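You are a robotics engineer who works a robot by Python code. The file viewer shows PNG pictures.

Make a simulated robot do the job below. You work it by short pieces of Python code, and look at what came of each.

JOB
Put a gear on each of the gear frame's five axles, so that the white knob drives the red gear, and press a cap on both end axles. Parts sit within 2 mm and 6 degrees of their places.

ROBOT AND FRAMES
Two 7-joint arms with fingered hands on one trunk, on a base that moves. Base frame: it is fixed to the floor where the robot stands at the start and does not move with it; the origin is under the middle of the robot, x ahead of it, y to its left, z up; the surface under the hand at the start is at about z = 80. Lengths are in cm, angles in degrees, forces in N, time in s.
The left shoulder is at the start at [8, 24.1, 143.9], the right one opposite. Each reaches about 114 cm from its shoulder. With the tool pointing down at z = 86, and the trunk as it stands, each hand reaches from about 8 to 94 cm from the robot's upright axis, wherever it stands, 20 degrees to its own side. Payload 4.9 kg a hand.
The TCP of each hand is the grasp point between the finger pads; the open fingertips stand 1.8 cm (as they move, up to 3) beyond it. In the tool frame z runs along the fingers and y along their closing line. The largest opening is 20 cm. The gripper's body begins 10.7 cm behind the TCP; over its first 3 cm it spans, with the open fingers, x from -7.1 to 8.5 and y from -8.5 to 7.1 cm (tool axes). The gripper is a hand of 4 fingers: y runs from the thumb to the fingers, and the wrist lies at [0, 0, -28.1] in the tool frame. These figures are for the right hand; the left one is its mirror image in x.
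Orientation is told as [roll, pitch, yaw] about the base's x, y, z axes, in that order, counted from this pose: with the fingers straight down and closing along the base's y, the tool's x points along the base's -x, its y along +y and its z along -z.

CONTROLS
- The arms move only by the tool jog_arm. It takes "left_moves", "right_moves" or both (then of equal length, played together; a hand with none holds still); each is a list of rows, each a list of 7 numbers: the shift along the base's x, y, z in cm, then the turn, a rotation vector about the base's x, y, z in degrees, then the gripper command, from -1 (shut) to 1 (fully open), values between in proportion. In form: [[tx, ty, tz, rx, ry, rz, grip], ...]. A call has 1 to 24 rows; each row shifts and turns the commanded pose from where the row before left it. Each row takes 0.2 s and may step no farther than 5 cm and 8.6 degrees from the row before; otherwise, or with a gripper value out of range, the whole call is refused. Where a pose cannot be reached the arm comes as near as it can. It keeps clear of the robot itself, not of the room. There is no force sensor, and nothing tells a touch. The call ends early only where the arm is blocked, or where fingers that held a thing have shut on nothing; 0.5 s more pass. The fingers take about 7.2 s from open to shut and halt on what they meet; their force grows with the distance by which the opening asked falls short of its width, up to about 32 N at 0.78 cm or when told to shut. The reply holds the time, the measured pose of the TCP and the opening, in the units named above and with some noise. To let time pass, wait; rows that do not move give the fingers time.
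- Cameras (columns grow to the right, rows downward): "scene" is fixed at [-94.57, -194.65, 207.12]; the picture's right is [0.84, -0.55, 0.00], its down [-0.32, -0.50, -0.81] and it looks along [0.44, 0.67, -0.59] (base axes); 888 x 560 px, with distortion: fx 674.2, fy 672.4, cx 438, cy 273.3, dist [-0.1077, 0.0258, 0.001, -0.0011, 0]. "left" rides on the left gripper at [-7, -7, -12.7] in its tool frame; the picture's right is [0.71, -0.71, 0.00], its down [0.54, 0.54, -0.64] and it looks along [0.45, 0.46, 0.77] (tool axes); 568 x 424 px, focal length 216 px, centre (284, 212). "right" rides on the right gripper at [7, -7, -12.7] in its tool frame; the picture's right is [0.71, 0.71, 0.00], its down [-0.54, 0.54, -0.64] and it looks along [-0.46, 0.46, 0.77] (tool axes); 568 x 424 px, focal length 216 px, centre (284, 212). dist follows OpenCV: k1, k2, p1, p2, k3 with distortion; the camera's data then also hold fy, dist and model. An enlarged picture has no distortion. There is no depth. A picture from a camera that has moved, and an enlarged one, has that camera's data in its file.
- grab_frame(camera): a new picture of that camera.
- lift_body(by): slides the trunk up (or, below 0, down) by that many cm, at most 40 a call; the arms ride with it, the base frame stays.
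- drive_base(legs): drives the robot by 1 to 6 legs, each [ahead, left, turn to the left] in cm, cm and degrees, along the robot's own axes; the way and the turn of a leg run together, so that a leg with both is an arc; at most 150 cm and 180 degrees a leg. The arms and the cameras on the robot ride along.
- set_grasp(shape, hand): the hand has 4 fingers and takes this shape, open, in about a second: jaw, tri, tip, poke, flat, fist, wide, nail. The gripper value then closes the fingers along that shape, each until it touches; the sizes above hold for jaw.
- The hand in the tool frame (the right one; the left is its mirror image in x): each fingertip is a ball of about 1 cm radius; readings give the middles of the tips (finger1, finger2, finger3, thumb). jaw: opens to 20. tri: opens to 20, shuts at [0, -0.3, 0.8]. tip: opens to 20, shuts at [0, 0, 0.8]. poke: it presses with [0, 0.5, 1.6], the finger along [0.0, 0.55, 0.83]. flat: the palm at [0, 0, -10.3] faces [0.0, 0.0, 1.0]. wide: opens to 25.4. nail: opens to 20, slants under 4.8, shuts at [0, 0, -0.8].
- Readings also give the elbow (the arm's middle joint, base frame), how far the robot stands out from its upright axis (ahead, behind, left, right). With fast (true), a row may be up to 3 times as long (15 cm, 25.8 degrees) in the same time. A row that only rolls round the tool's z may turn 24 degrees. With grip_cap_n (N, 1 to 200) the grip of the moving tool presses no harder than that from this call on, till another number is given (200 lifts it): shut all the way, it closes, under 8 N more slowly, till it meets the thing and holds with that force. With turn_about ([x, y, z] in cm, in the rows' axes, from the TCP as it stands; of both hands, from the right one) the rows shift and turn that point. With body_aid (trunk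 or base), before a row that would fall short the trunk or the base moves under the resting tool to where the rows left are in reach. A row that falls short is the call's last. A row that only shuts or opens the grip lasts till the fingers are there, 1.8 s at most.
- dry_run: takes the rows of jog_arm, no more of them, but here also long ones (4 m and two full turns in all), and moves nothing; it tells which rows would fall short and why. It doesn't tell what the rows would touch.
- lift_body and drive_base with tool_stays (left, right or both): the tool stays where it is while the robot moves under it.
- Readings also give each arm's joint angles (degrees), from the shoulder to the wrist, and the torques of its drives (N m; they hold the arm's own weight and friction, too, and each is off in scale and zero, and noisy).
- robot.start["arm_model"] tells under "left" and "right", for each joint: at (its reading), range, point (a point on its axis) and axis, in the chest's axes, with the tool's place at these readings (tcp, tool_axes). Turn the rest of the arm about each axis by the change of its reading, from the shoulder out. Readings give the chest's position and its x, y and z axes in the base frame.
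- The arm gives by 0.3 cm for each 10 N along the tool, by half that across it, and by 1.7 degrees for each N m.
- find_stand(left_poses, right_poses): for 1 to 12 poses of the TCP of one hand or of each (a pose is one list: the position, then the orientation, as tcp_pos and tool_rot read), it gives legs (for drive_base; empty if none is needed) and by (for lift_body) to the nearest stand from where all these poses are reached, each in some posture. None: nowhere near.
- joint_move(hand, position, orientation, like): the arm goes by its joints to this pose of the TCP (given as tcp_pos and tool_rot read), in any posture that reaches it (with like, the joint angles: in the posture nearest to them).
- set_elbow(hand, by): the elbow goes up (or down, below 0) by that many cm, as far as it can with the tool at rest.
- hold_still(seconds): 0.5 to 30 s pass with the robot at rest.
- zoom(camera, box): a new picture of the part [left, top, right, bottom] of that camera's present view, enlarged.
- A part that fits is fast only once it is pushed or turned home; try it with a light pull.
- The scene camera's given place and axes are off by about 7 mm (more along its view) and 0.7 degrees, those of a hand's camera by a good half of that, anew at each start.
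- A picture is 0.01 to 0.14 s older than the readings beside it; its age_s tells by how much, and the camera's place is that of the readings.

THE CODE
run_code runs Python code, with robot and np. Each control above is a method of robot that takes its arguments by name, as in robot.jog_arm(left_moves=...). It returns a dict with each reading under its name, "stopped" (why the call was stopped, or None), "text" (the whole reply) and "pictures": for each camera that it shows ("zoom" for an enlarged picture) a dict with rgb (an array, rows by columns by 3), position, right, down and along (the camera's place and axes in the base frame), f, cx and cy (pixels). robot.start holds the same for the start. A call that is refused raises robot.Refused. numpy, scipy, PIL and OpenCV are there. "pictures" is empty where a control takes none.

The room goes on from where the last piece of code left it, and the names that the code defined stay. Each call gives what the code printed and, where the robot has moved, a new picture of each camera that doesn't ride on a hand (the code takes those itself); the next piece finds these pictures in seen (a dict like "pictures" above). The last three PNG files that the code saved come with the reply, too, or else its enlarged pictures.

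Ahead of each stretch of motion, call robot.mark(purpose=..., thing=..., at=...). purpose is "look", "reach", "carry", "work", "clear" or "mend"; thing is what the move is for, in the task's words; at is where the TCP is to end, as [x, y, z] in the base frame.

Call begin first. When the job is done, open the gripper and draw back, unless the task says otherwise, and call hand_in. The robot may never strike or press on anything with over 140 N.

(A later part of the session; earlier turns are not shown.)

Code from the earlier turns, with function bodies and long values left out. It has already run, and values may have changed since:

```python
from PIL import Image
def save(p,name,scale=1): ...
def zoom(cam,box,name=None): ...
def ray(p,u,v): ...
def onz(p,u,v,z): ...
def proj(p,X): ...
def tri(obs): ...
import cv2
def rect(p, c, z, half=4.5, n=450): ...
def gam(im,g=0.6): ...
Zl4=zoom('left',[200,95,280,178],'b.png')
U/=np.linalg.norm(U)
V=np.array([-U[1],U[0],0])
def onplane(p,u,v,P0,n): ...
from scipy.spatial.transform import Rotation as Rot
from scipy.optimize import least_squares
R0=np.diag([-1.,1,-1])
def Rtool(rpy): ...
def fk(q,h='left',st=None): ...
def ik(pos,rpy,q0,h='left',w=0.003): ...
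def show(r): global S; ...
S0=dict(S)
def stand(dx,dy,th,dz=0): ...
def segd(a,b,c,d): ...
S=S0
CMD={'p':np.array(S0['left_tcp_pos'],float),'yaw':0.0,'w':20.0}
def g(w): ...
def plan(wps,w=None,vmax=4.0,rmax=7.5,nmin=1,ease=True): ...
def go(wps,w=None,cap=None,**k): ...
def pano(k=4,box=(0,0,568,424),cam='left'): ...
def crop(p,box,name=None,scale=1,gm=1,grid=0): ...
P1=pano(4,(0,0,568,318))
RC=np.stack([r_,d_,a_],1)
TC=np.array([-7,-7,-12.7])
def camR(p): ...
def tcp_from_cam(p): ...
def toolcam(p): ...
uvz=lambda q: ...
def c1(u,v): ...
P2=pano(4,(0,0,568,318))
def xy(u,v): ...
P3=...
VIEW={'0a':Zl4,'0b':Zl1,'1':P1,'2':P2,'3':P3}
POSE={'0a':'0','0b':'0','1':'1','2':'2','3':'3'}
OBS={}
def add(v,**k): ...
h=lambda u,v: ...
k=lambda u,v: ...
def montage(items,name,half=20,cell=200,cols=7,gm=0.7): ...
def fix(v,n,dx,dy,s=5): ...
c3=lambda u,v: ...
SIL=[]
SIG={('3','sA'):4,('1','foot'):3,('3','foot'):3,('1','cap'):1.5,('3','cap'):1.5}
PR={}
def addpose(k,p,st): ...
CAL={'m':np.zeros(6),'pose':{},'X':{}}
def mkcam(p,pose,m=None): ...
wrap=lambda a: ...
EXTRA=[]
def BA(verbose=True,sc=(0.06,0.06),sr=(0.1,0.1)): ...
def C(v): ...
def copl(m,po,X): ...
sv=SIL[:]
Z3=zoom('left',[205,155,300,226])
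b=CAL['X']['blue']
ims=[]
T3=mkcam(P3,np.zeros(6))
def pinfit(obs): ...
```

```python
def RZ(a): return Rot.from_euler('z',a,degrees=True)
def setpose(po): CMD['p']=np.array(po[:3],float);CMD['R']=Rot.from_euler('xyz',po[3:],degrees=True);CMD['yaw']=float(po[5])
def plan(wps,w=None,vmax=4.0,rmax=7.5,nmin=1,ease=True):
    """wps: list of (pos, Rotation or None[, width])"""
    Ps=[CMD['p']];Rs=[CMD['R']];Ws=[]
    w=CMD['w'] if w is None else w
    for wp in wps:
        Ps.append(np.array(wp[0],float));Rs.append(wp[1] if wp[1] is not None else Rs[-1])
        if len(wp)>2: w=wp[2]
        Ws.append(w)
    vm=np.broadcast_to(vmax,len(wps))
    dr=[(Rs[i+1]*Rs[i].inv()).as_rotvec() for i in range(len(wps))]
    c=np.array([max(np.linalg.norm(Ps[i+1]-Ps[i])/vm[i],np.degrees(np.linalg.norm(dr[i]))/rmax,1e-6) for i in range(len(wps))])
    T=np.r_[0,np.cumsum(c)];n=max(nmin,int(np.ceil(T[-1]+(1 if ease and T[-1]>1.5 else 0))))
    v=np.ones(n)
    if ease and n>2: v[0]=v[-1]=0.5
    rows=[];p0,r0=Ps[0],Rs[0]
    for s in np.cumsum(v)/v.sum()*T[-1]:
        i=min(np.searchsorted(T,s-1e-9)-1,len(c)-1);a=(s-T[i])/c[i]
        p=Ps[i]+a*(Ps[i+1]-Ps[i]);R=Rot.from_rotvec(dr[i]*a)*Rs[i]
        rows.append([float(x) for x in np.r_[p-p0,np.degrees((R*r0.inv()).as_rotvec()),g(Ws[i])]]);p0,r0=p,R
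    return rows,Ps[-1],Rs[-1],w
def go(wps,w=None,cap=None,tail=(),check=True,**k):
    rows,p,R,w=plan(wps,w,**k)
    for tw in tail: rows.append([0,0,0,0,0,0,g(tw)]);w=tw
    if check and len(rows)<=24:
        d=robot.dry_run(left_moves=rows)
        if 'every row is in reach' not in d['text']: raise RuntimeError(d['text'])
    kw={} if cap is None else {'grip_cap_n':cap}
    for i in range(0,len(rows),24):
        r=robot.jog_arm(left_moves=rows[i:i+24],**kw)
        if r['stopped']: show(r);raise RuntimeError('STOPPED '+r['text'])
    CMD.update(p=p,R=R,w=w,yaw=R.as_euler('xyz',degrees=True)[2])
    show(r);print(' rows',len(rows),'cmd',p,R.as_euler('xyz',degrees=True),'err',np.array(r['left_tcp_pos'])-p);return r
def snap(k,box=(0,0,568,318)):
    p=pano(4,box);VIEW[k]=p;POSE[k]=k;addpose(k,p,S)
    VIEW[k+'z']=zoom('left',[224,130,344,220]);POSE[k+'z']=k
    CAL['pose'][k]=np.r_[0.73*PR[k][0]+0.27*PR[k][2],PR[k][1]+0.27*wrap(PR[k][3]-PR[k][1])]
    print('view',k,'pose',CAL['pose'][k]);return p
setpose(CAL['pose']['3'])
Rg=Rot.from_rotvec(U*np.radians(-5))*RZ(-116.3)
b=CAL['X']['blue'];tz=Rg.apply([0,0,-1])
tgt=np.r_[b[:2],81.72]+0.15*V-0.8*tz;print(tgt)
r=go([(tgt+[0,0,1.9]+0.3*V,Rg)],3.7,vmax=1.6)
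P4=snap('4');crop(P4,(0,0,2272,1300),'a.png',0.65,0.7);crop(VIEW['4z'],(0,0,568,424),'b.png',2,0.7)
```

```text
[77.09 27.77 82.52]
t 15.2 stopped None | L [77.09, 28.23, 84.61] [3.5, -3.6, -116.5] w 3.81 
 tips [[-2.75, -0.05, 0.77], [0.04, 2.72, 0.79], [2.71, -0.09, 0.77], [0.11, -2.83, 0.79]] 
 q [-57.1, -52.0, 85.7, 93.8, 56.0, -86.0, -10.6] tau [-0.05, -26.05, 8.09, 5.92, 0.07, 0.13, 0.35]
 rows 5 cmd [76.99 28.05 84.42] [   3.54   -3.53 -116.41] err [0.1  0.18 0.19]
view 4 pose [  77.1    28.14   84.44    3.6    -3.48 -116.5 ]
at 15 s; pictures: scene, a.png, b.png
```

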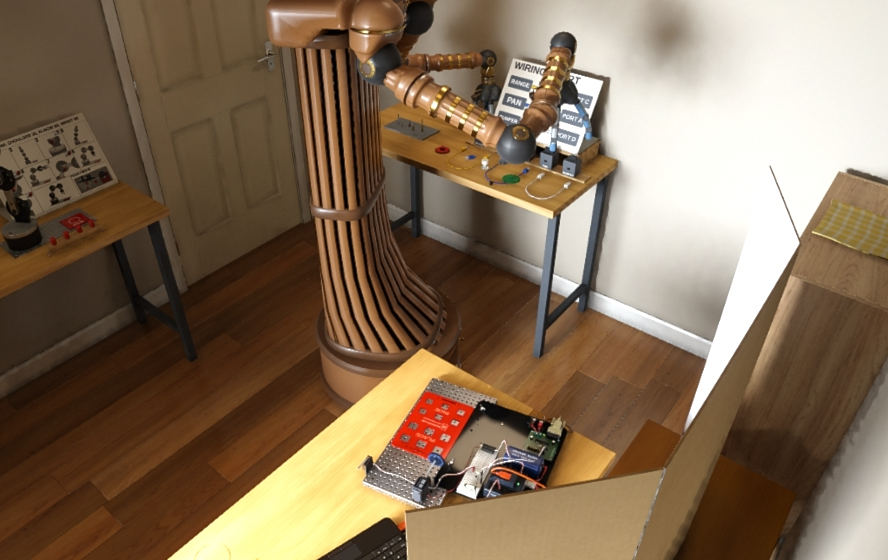

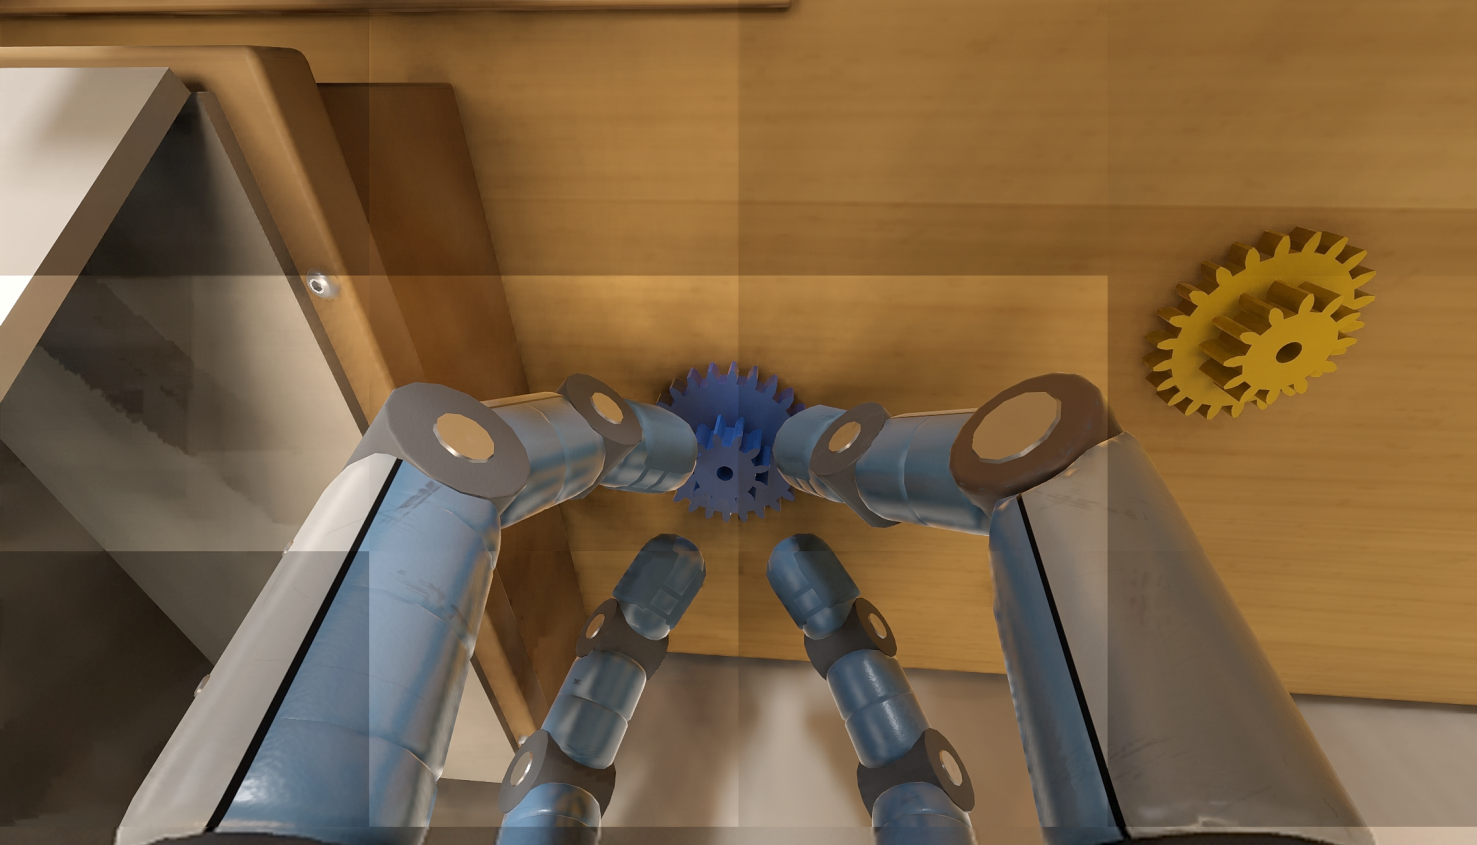

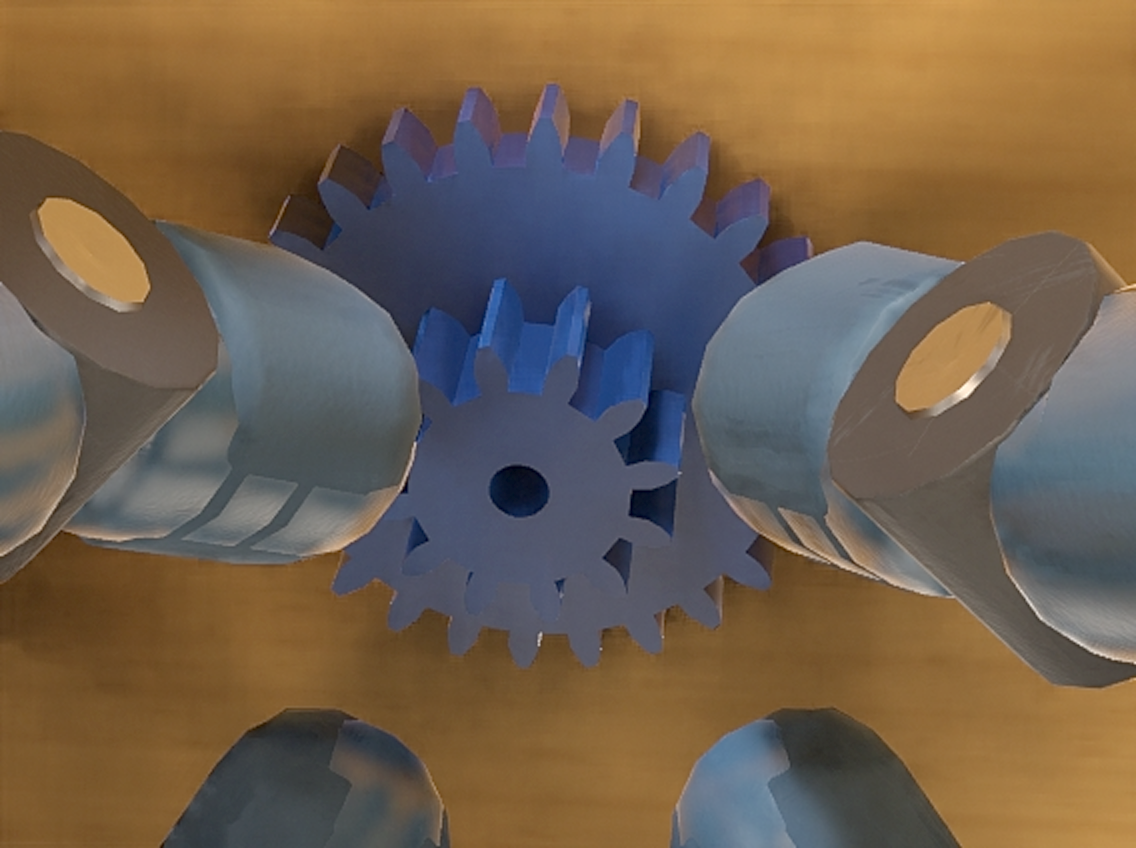

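```python
from scipy.ndimage import map_coordinates,gaussian_filter
TP=[(-0.25,0.115),(-0.07,0.137),(0.07,0.097),(0.18,0.035)]
def outline(N,z,tp=None,ph=0):
    tp=tp or TP;Rp=N/10;P=[];T=[]
    for (s0,w0),(s1,w1) in zip(tp[:-1],tp[1:]):
        for sg in(1,-1):
            a=np.array([Rp+s0,sg*w0]);b=np.array([Rp+s1,sg*w1])
            P.append((a+b)/2);T.append((b-a)/np.linalg.norm(b-a))
    P.append(np.array([Rp+tp[-1][0],0]));T.append(np.array([0,1.]))
    for fr in(0.42,0.58):
        a=2*np.pi/N*fr;P.append((Rp-0.25)*np.array([np.cos(a),np.sin(a)]));T.append(np.array([-np.sin(a),np.cos(a)]))
    P=np.c_[P,np.full(len(P),z)];T=np.c_[T,np.zeros(len(T))]
    return np.vstack([RZ(ph+360/N*i).apply(P) for i in range(N)]),np.vstack([RZ(ph+360/N*i).apply(T) for i in range(N)])
def circle(r,z,n):
    a=np.arange(n)*2*np.pi/n
    return np.c_[r*np.cos(a),r*np.sin(a),np.full(n,z)],np.c_[-np.sin(a),np.cos(a),np.zeros(n)]
def gmodel(N,hub=None):
    parts=[circle(.25,0,48),outline(12,0) if hub is None else circle(hub,0,90),outline(N,-1.2)]
    return dict(P=np.vstack([p for p,t in parts]),T=np.vstack([t for p,t in parts]),part=np.concatenate([[i]*len(p) for i,(p,t) in enumerate(parts)]),occ=[(hub or 1.4,-1.2,0)])
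def finger_balls(v):
    po=CAL['pose'][POSE[v]];R=Rtool(po[3:]);out=[]
    for t in np.array(VIEW[POSE[v]]['S']['left_fingertips']):
        rho=np.linalg.norm(t[:2]);e=np.r_[np.round(t[:2]/rho),0];ez=np.array([0,0,1.])
        ch=[(rho*e+t[2]*ez,1.1),((rho+1.9+(3.5-rho)*.25)*e-1.0*ez,1.35),((7.02-(3.5-rho)*.45)*e-4.7*ez,1.5),(5.3*e-10.5*ez,1.4)]
        for (a,ra),(b_,rb) in zip(ch[:-1],ch[1:]):
            for s in np.linspace(0,1,9): out.append((po[:3]+R@(a+(b_-a)*s),ra+(rb-ra)*s*s))
    return out
def visible(v,cam,W,x,M,hide=None):
    o=cam['position'];D=W-o;L=np.linalg.norm(D,axis=1);D=D/L[:,None];ok=np.ones(len(W),bool)
    if v is not None:
        for c,r in finger_balls(v):
            t=np.clip(D@(c-o),0,L);ok&=np.linalg.norm(o+D*t[:,None]-c,axis=1)>r
    ol=gR(x).inv().apply(o-x[:3]);P=M['P']
    for r,z0,z1 in M['occ']:
        for zz in np.linspace(z0,z1,6)[1:]:
            s=(zz-P[:,2])/(ol[2]-P[:,2]);Q=P+(ol-P)*s[:,None]
            ok&=~((s>1e-6)&(np.linalg.norm(Q[:,:2],axis=1)<r+0.03))
    if 'front' in M:
        ok&=~M['front']|((P[:,:2]@ol[:2])/np.linalg.norm(P[:,:2],axis=1)/np.linalg.norm(ol[:2])>0.35)
    for c,r in (hide or []):
        s=(c[2]-W[:,2])/(o[2]-W[:,2]);Q=W+(o-W)*s[:,None];ok&=~((s>1e-6)&(np.linalg.norm(Q[:,:2]-c[:2],axis=1)<r))
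    uv=proj(cam,W);H,Wd=cam['rgb'].shape[:2]
    return ok&(uv[:,0]>4)&(uv[:,1]>4)&(uv[:,0]<Wd-4)&(uv[:,1]<H-4)
def gR(x): return Rot.from_rotvec(np.radians([x[3],x[4],0]))*RZ(x[5])
def edges(img,uv,nr,rng):
    s=np.arange(-rng-1,rng+1.01,0.25);Q=uv[:,None]+nr[:,None]*s[None,:,None]
    I=np.stack([map_coordinates(img[...,c],[Q[...,1]-.5,Q[...,0]-.5],order=1,mode='nearest') for c in range(3)],-1)
    G=np.linalg.norm(I[:,8:]-I[:,:-8],axis=-1);ss=s[4:-4]
    j=np.argmax(G*np.exp(-0.5*(ss/(rng*0.9))**2),1);i=np.arange(len(j))
    m=(abs(ss[None]-ss[j][:,None])<=1.25)*np.clip(G-0.6*G[i,j][:,None],0,None)
    return (m*ss).sum(1)/(m.sum(1)+1e-9),G[i,j]
def prep(p):
    im=np.sqrt(np.asarray(p['rgb']).astype(np.float32)/255)*255
    return cv2.GaussianBlur(im,(0,0),0.7)
def fitgear(v,M,x0,free=(0,1,2,3,4,5),name=None,rngs=(7,5,3,2.5,2,2),scan=0,hide=None,cam=None,zs=None):
    cam=cam or C(v);img=prep(cam);x=np.array(x0,float);free=list(free)
    def geo(x):
        W=gR(x).apply(M['P'])+x[:3];uv=proj(cam,W);t=proj(cam,W+0.01*gR(x).apply(M['T']))-uv;t/=np.linalg.norm(t,axis=1)[:,None]
        return W,uv,np.c_[-t[:,1],t[:,0]]
    if scan:
        best=[]
        for a in np.arange(-scan/2,scan/2,0.7):
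            y=x.copy();y[5]+=a;W,uv,nr=geo(y);ok=visible(v,cam,W,y,M,hide);best.append((np.mean(np.minimum(edges(img,uv[ok],nr[ok],1.5)[1],20)),a))
        x[5]+=max(best)[1]
    for rng in rngs:
        W,uv,nr=geo(x);ok=visible(v,cam,W,x,M,hide);d,G=edges(img,uv[ok],nr[ok],rng)
        tg=uv[ok]+nr[ok]*d[:,None];wt=np.clip((G-2)/10,0,1)
        def f(y):
            xx=x.copy();xx[free]=y;return wt*((proj(cam,gR(xx).apply(M['P'][ok])+xx[:3])-tg)*nr[ok]).sum(1)
        s=least_squares(f,x[free],loss='cauchy',f_scale=max(0.5,rng/4),x_scale='jac');x[free]=s.x
    sd=np.sqrt(np.diag(np.linalg.pinv(s.jac.T@s.jac)))*0.6
    print('fit',v,x.round(3).tolist(),'sd',sd.round(3).tolist(),'n',ok.sum(),'med',round(float(np.median(abs(s.fun))),2))
    if name:
        W,uv,nr=geo(x);lo=np.floor(uv.min(0)-25);hi=np.ceil(uv.max(0)+25);sc=min(1000/(hi-lo)[0],900/(hi-lo)[1])
        im=crop(cam,(*lo,*hi),None,sc,0.65)
        for q in uv[ok]: cv2.circle(im,tuple(np.round((q-lo)*sc-0.5).astype(int).tolist()),1,(255,0,255) if name[-5]!='g' else (0,255,0),-1)
        Image.fromarray(im).save(name)
    return x
def zb(u,v): return (u/2,v/2)
MB=gmodel(26);MY=gmodel(22);MG=gmodel(34)
x3=fitgear('3z',MB,[*b,0,0,1.5],free=(0,1,2,5),scan=0)
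x4=fitgear('4z',MB,[*onz(C('4z'),*zb(519,491),b[2]),0,0,x3[5]],free=(0,1,2,5),name='a.png')
_=fitgear('4z',MB,x4)
y4=fitgear('4',MY,[*onz(C('4'),*k(1289,352),b[2]),0,0,0],free=(0,1,2,5),scan=180,name='b.png')
print(uvz(tri([(C('4'),*k(316,285)),(C('1'),22,433)])[0]),tri([(C('4'),*k(248,57)),(C('3'),300+243/1.3,350+160/1.3),(C('1'),22,322)]))
print([uvz(onz(C('4'),*k(*uv),86.75))[1:] for uv in[(253,57),(390,385)]])
```

```text
fit 3z [77.144, 27.557, 81.786, 0.0, 0.0, 1.882] sd [0.013, 0.002, 0.017, 0.056] n 303 med 0.45
fit 4z [77.156, 27.537, 81.732, 0.0, 0.0, 1.85] sd [0.009, 0.002, 0.015, 0.057] n 273 med 0.4
fit 4z [77.152, 27.538, 81.74, -0.124, 0.041, 1.821] sd [0.01, 0.003, 0.018, 0.116, 0.105, 0.06] n 273 med 0.43
fit 4 [68.791, 39.34, 81.7, 0.0, 0.0, 1.911] sd [0.001, 0.01, 0.012, 0.06] n 308 med 0.35
(array([72.81, 19.59, 87.06]), np.float64(75.25), np.float64(-4.77)) (array([70.05, 18.89, 86.63]), [0.05, 0.04, 0.09])
[(np.float64(72.4), np.float64(-4.45)), (np.float64(77.11), np.float64(-4.45))]
at 15 s; pictures: a.png, b.png
```

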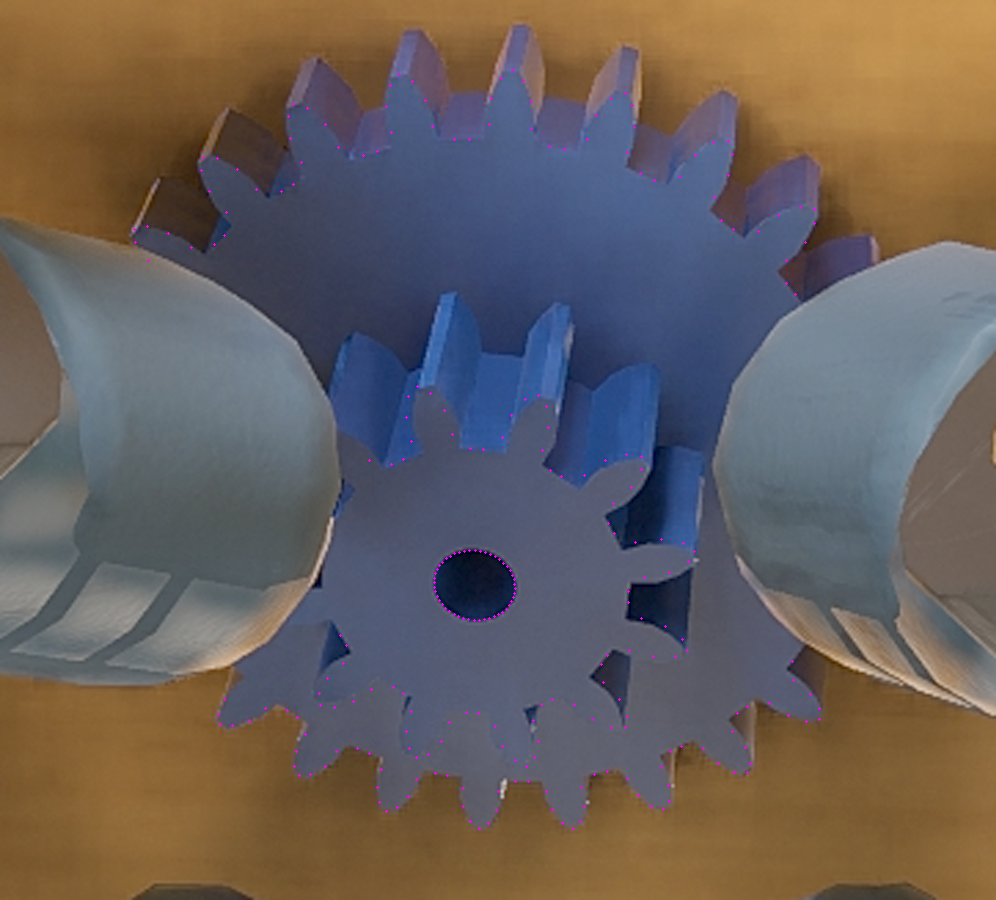

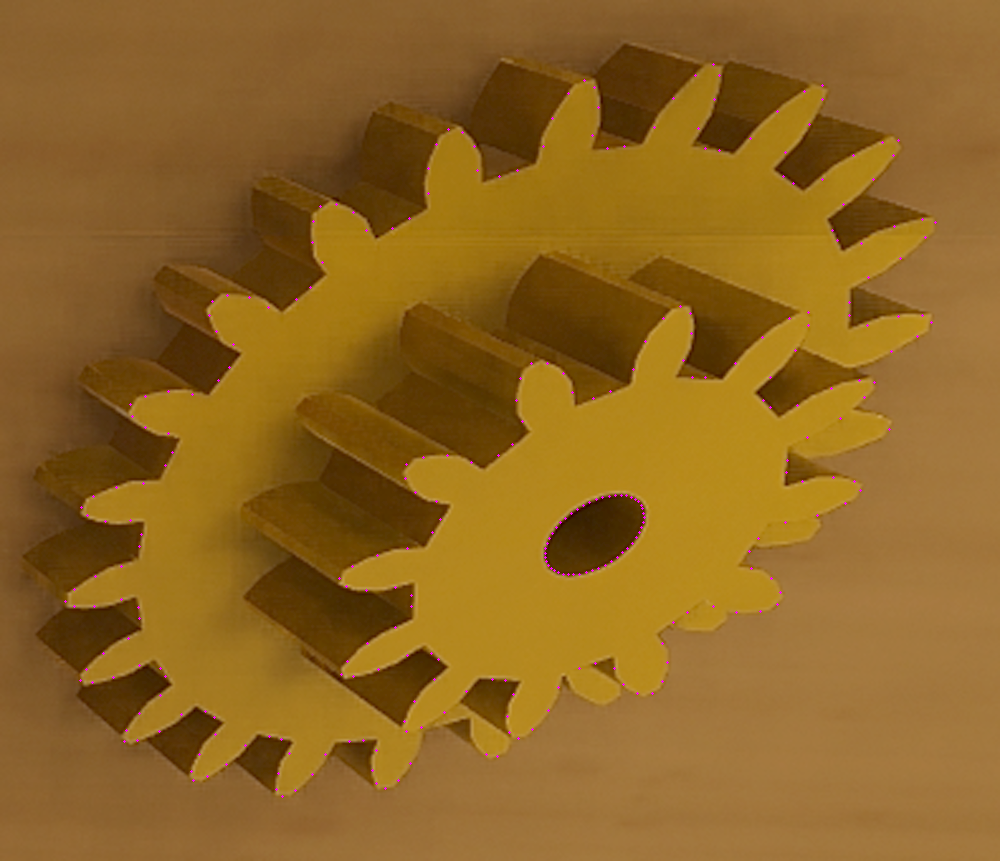

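```python
setpose(CAL['pose']['4'])
tgt=np.r_[x4[:2],81.70]+0.08*V-0.8*tz
r=go([(tgt+[0,0,1.1],Rg),(tgt,Rg)],vmax=0.7,cap=12)
P5=snap('5');crop(P5,(0,0,2272,1300),'a.png',0.65,0.7)
x5=fitgear('5z',MB,x4,name='b.png',rngs=(10,7,5,3,2,2))
def intool(v,x):
    po=CAL['pose'][POSE[v]];R=Rtool(po[3:]);return R.T@(x[:3]-po[:3]),R.T@gR(x).apply([0,0,1])
print(intool('5z',x5))
po=CAL['pose']['5'];print(po[:3]+(Rtool(po[3:])@np.array(S['left_fingertips']).T).T-x5[:3])
```

```text
t 16.2 stopped None | L [77.2, 27.77, 82.67] [3.5, -3.4, -116.6] w 3.84 
 tips [[-2.75, -0.05, 0.77], [0.04, 2.72, 0.79], [2.68, 0.05, 0.71], [0.11, -2.83, 0.79]] 
 q [-57.5, -51.0, 84.7, 92.2, 54.8, -84.3, -11.0] tau [-0.89, -24.01, 6.8, 4.96, 0.34, -0.01, 0.34]
 rows 4 cmd [77.11 27.68 82.5 ] [   3.54   -3.53 -116.41] err [0.09 0.09 0.17]
view 5 pose [  77.11   27.72   82.58    3.6    -3.4  -116.53]
fit 5z [77.138, 27.464, 81.713, -0.259, 0.192, 1.73] sd [0.009, 0.003, 0.014, 0.105, 0.104, 0.074] n 264 med 0.47
(array([-0.16,  0.08,  0.89]), array([-0.05,  0.06, -1.  ]))
[[-1.28 -2.24  0.26]
 [ 2.45 -0.98  0.25]
 [ 1.23  2.57  0.01]
 [-2.49  1.54 -0.1 ]]
at 16 s; pictures: scene, a.png, b.png
```

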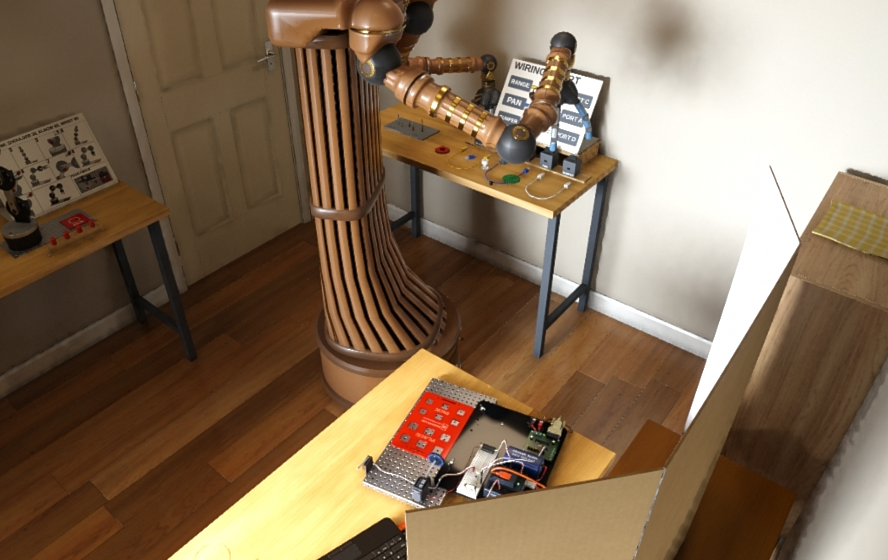

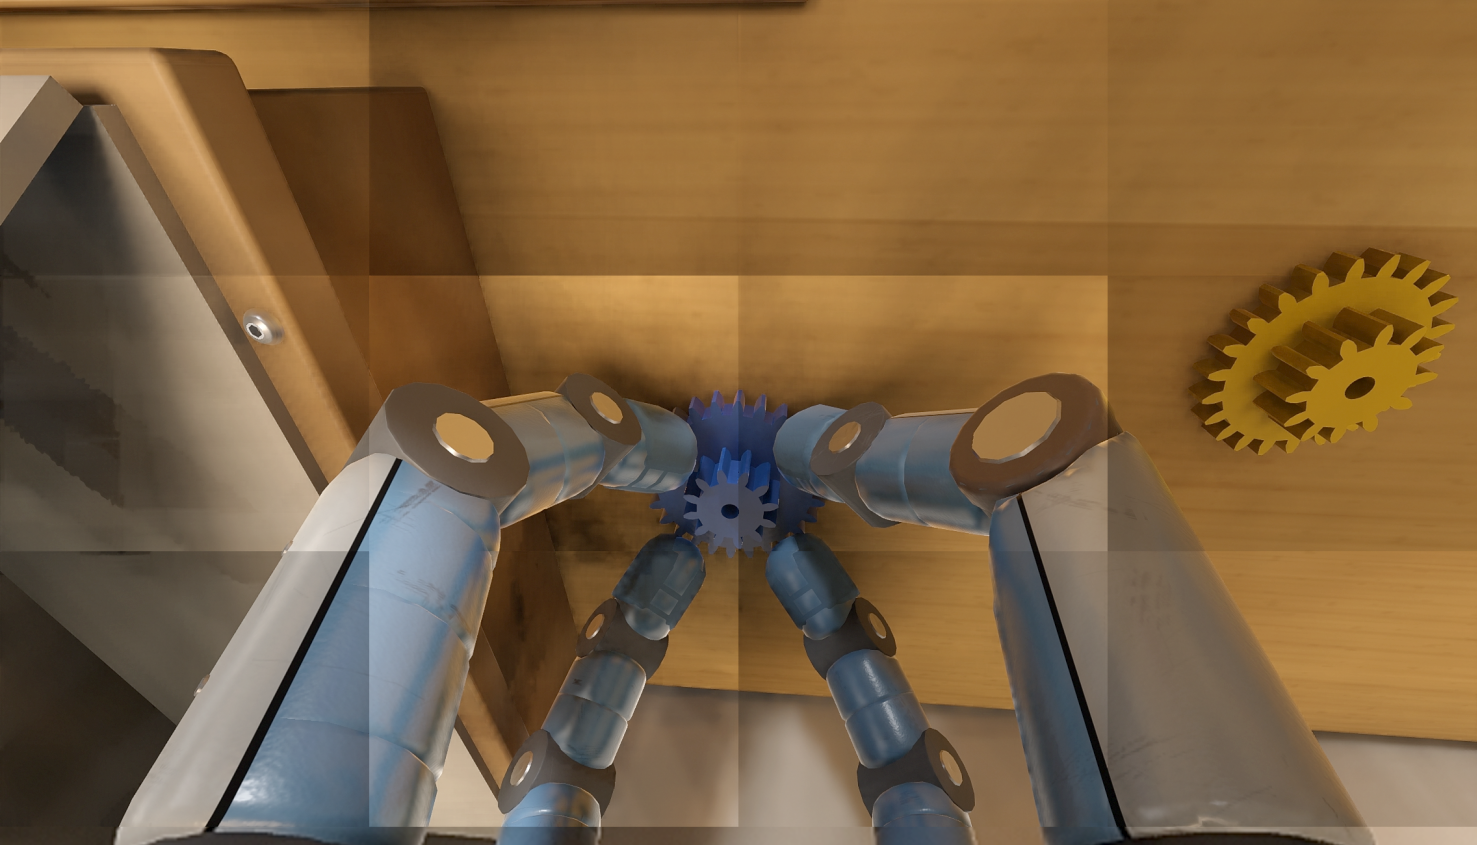

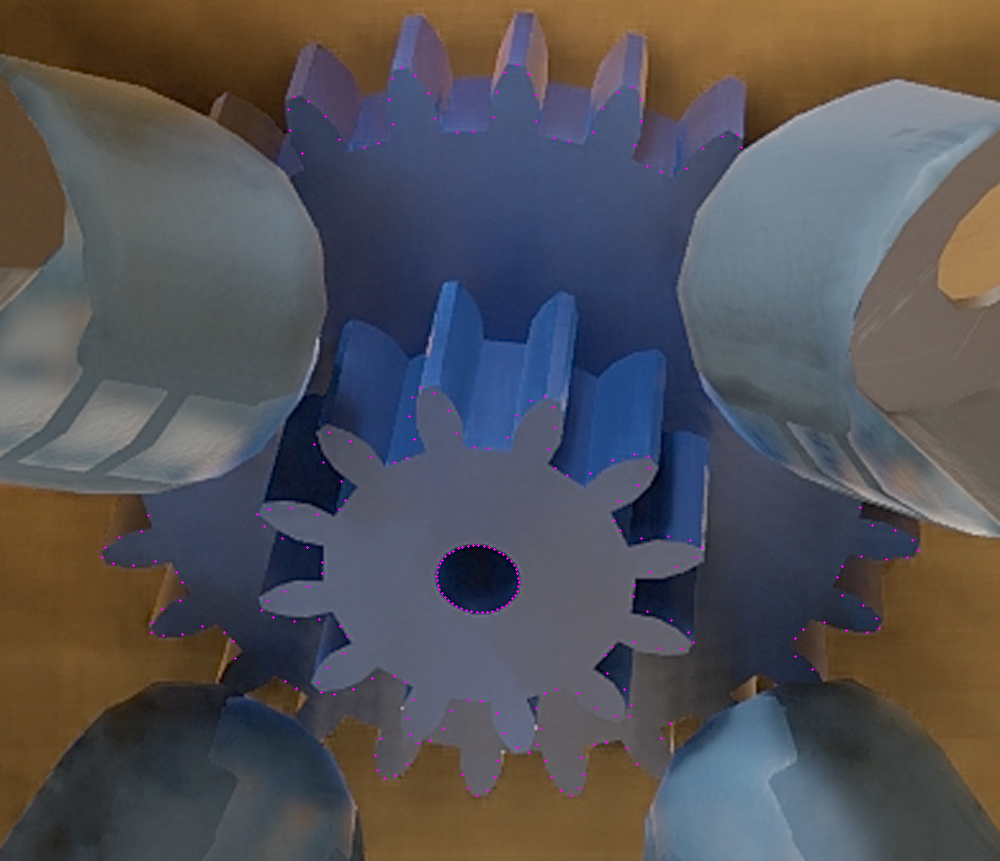

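```python
setpose(CAL['pose']['5'])
r=go([(CMD['p']-0.12*V+[0,0,-0.12],None)],tail=(0,),cap=12)
P6=snap('6');crop(P6,(0,0,2272,1300),'a.png',0.65,0.7)
x6=fitgear('6z',MB,x5,name='b.png',rngs=(10,7,5,3,2,2))
print(intool('6z',x6))
def tipsrel(k,x):
    po=CAL['pose'][k];T=gR(x).inv().apply(po[:3]+(Rtool(po[3:])@np.array(VIEW[k]['S']['left_fingertips']).T).T-x[:3])
    print('tips r',np.linalg.norm(T[:,:2],axis=1),'z',T[:,2],'ang mod30',np.degrees(np.arctan2(T[:,1],T[:,0]))%30)
tipsrel('6',x6)
```

```text
t 18.1 stopped None | L [77.32, 27.72, 82.63] [3.3, -3.7, -116.6] w 3.0 
 tips [[-2.48, 0.01, 0.76], [0.08, 2.01, 0.71], [1.56, -0.06, 0.62], [-0.03, -2.65, 0.83]] 
 q [-57.9, -51.0, 84.9, 91.8, 55.1, -84.5, -11.0] tau [-1.1, -25.3, 7.47, 5.02, 0.27, 0.12, 0.33]
 rows 2 cmd [77.15 27.6  82.46] [   3.6    -3.4  -116.53] err [0.17 0.12 0.17]
view 6 pose [  77.29   27.61   82.56    3.41   -3.78 -116.55]
fit 6z [76.656, 27.505, 82.32, -9.197, -7.132, -2.092] sd [0.013, 0.004, 0.023, 0.227, 0.257, 0.106] n 218 med 0.24
(array([-0.36, -0.54,  0.23]), array([ 0.02, -0.12, -0.99]))
tips r [2.16 2.51 1.98 2.2 ] z [-0.64 -0.77 -0.4  -0.32] ang mod30 [18.59 16.28 23.3  26.92]
at 18 s; pictures: scene, a.png, b.png
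```

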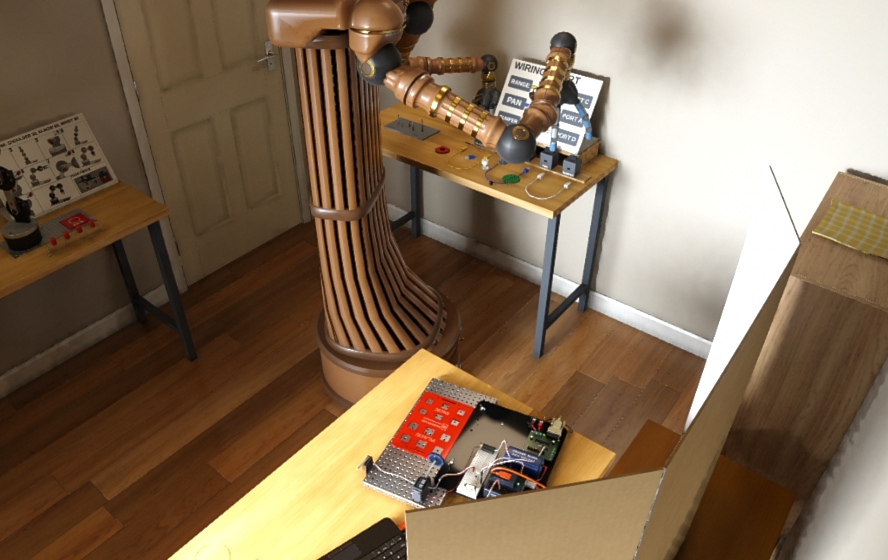

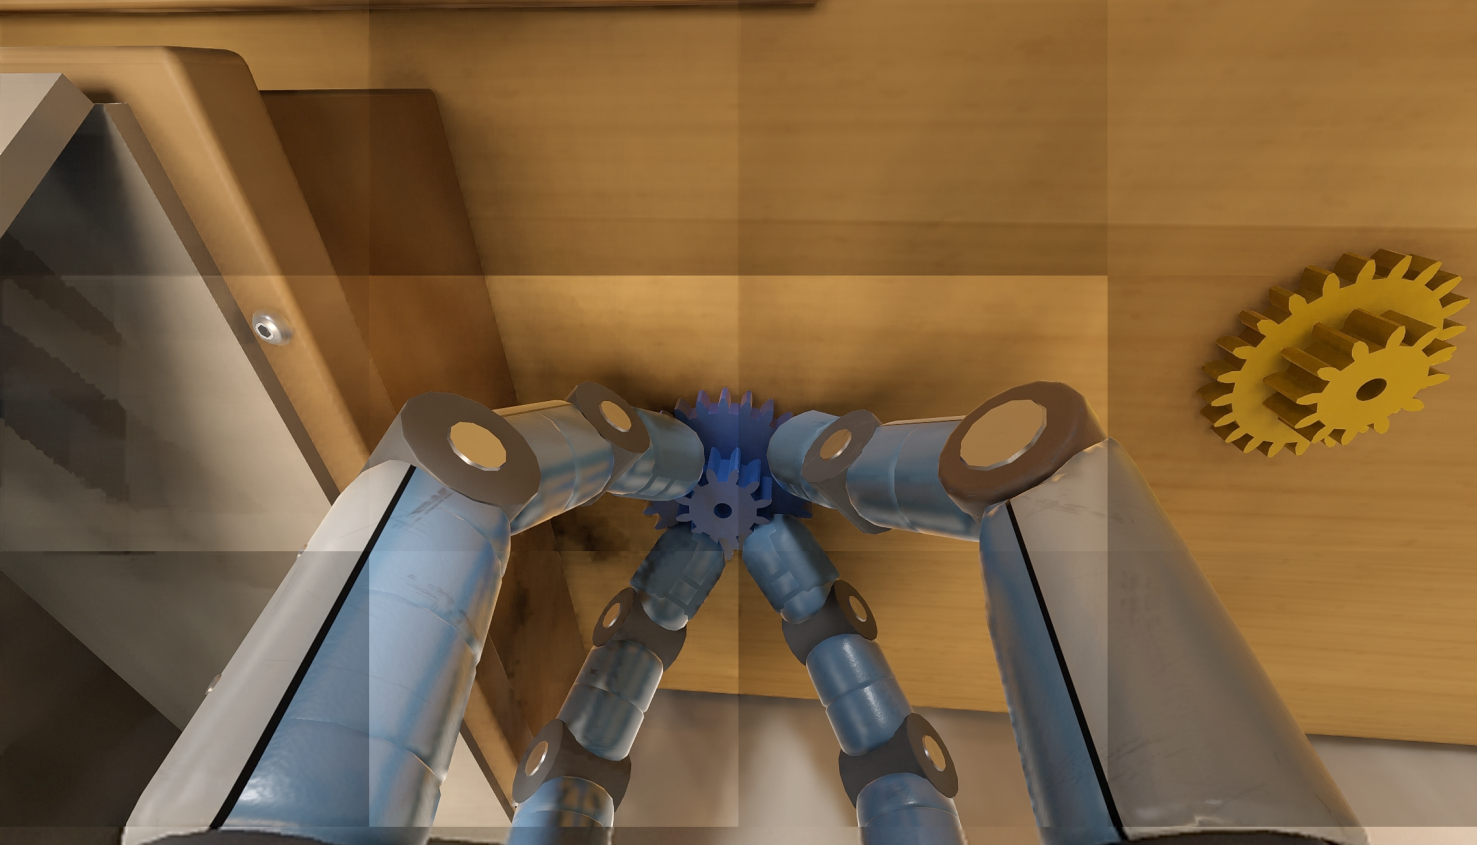

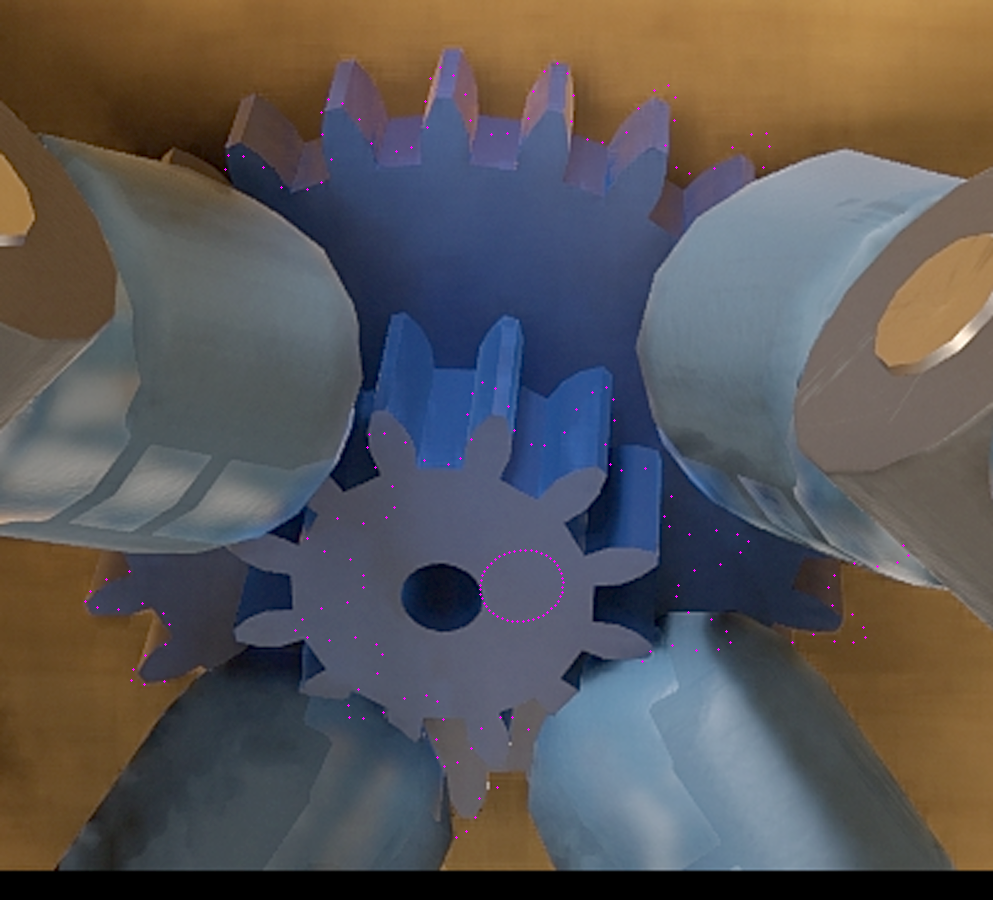

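```python
def findhole(v,guess,z,rad=0.9):
    im=rect(C(v),guess,z,rad+0.5,int((rad+0.5)*100)+1).astype(np.float32).sum(2);im=np.log(im+15)
    s=np.linspace(-.4,.4,41);rr=np.hypot(*np.meshgrid(s,s));K=(rr<0.23)*-1./(rr<0.23).sum()+((rr>0.27)&(rr<0.4))/((rr>0.27)&(rr<0.4)).sum()
    ring=((rr>0.27)&(rr<0.4))/((rr>0.27)&(rr<0.4)).sum()
    sdv=np.sqrt(np.maximum(cv2.filter2D(im*im,-1,ring)-cv2.filter2D(im,-1,ring)**2,0))
    sc=(cv2.filter2D(im,-1,K)-1.5*sdv)[25:-25,25:-25];i,j=np.unravel_index(sc.argmax(),sc.shape)
    return np.array([guess[0]+rad-i*0.02,guess[1]+rad-j*0.02,z])
h6=findhole('6z',x5,x5[2]);print(h6)
x6=fitgear('6z',MB,[*h6,0,0,1.7],free=(0,1,2,5),scan=20)
x6=fitgear('6z',MB,x6,name='b.png');print(intool('6z',x6));tipsrel('6',x6)
Z6=zoom('left',[236,160,331,231]);crop(Z6,(100,50,468,400),'a.png',3,0.6)
```

```text
[77.36 27.14 81.71]
fit 6z [77.249, 27.131, 81.874, 0.0, 0.0, 5.883] sd [0.009, 0.002, 0.015, 0.085] n 182 med 0.66
fit 6z [77.251, 27.137, 81.863, -1.333, -1.251, 5.445] sd [0.009, 0.002, 0.014, 0.137, 0.152, 0.083] n 182 med 0.38
(array([-0.39,  0.13,  0.74]), array([-0.05,  0.03, -1.  ]))
tips r [2.09 1.94 1.97 2.8 ] z [ 0.09  0.06  0.   -0.2 ] ang mod30 [24.83 12.37  3.76 20.85]
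at 18 s; pictures: b.png, a.png
```

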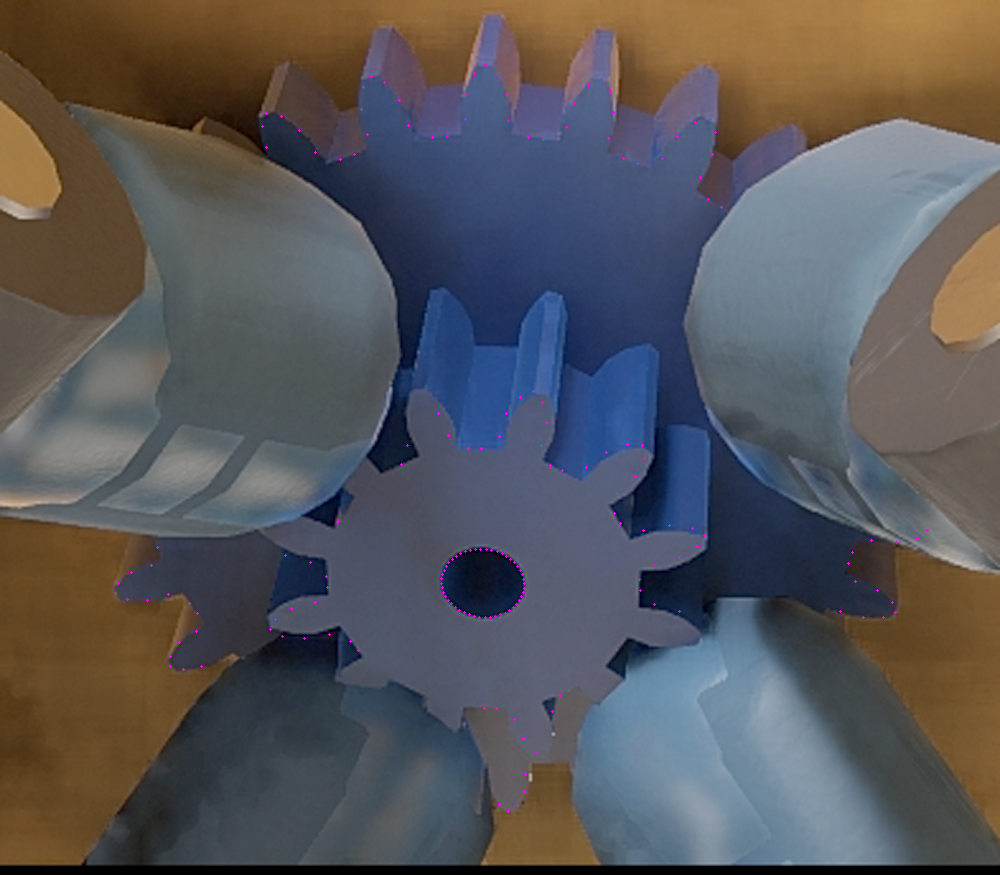

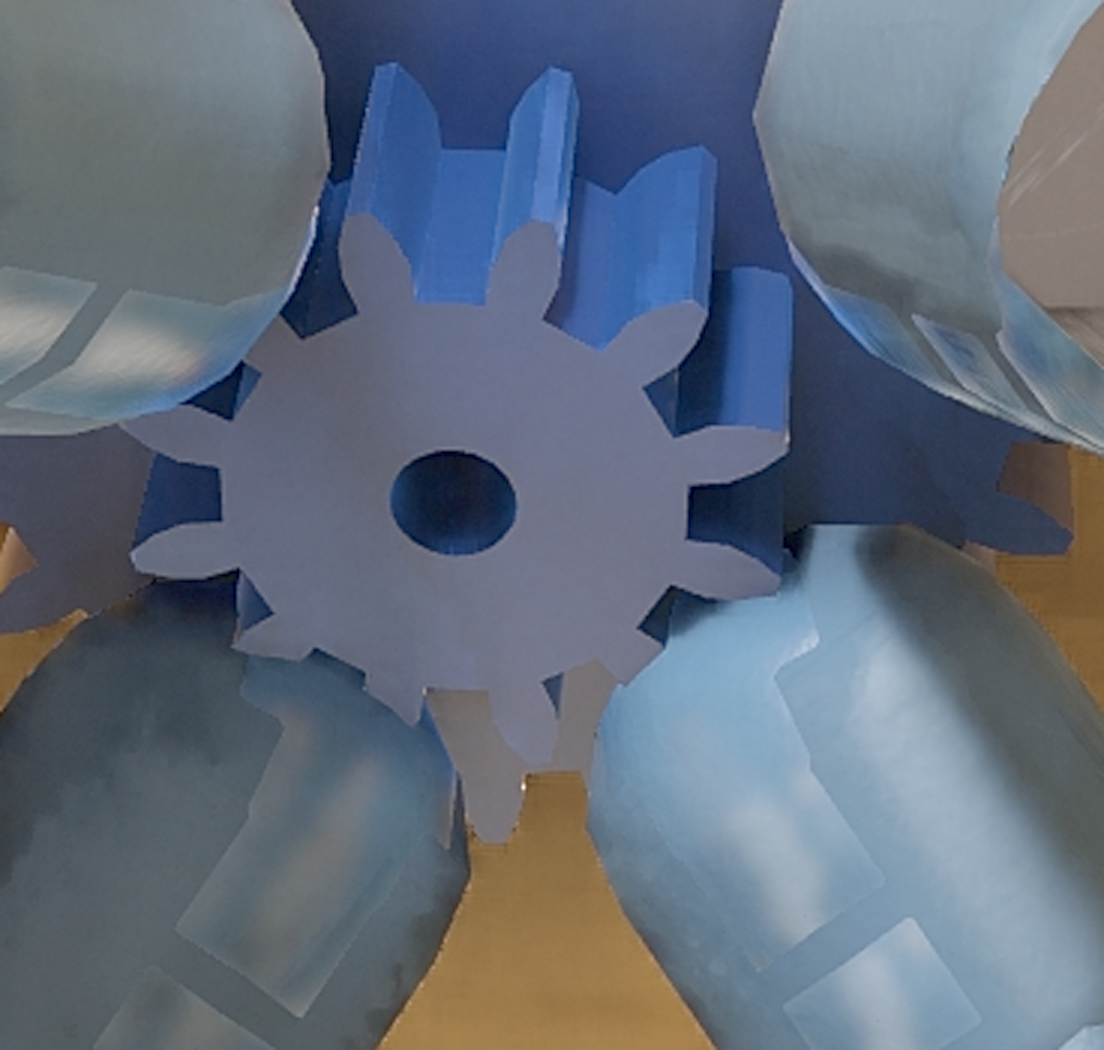

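```python
robot.mark(purpose='carry',thing='blue gear',at=[45.9,51.6,83.5])
r=go([(CMD['p']+0.25*V+[0,0,0.5],None),(CMD['p']+2.8*V-0.8*U+[0,0,1.2],None)],vmax=[0.4,1.2])
P7=snap('7');crop(P7,(0,0,2272,1300),'a.png',0.65,0.7)
def carry_pred(k0,x,k1):
    a,b_=CAL['pose'][k0],CAL['pose'][k1];dR=Rot.from_euler('xyz',b_[3:],degrees=True)*Rot.from_euler('xyz',a[3:],degrees=True).inv()
    R=dR*gR(x);n=R.apply([0,0,1]);ax=np.cross([0,0,1],n);ang=np.arcsin(np.linalg.norm(ax));rv=ax/(np.linalg.norm(ax)+1e-12)*ang
    return np.r_[b_[:3]+dR.apply(x[:3]-a[:3]),np.degrees(rv[:2]),np.degrees((Rot.from_rotvec(rv).inv()*R).as_rotvec()[2])]
def refit(v,M,xp,name=None,scan=16,**kw):
    xp=np.array(xp,float);xp[:3]=findhole(v,xp,xp[2],0.6)
    x=fitgear(v,M,xp,scan=scan,name=name,**kw);print(' in tool',*[a.round(3).tolist() for a in intool(v,x)]);tipsrel(POSE[v],x);return x
x7=refit('7z',MB,carry_pred('6',x6,'7'),'b.png')
```

```text
t 19.4 stopped None | L [75.55, 30.08, 83.63] [3.5, -3.9, -116.5] w 2.93 
 tips [[-2.48, 0.01, 0.76], [0.15, 1.9, 0.61], [1.56, -0.06, 0.62], [-0.03, -2.65, 0.83]] 
 q [-54.3, -51.9, 84.4, 93.6, 56.1, -85.1, -12.9] tau [-1.09, -26.66, 8.69, 5.25, 0.24, 0.11, 0.31]
 rows 5 cmd [75.49 30.   83.66] [   3.6    -3.4  -116.53] err [ 0.06  0.08 -0.03]
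view 7 pose [  75.55   30.07   83.54    3.56   -3.77 -116.51]
fit 7z [75.482, 29.624, 82.843, -2.113, -1.837, 5.567] sd [0.009, 0.003, 0.015, 0.135, 0.163, 0.086] n 181 med 0.44
 in tool [-0.385, 0.09, 0.728] [-0.047, 0.017, -0.999]
tips r [2.1  1.89 1.95 2.76] z [ 0.07  0.12  0.01 -0.16] ang mod30 [25.89 14.74  2.54 20.84]
at 19 s; pictures: scene, a.png, b.png
```

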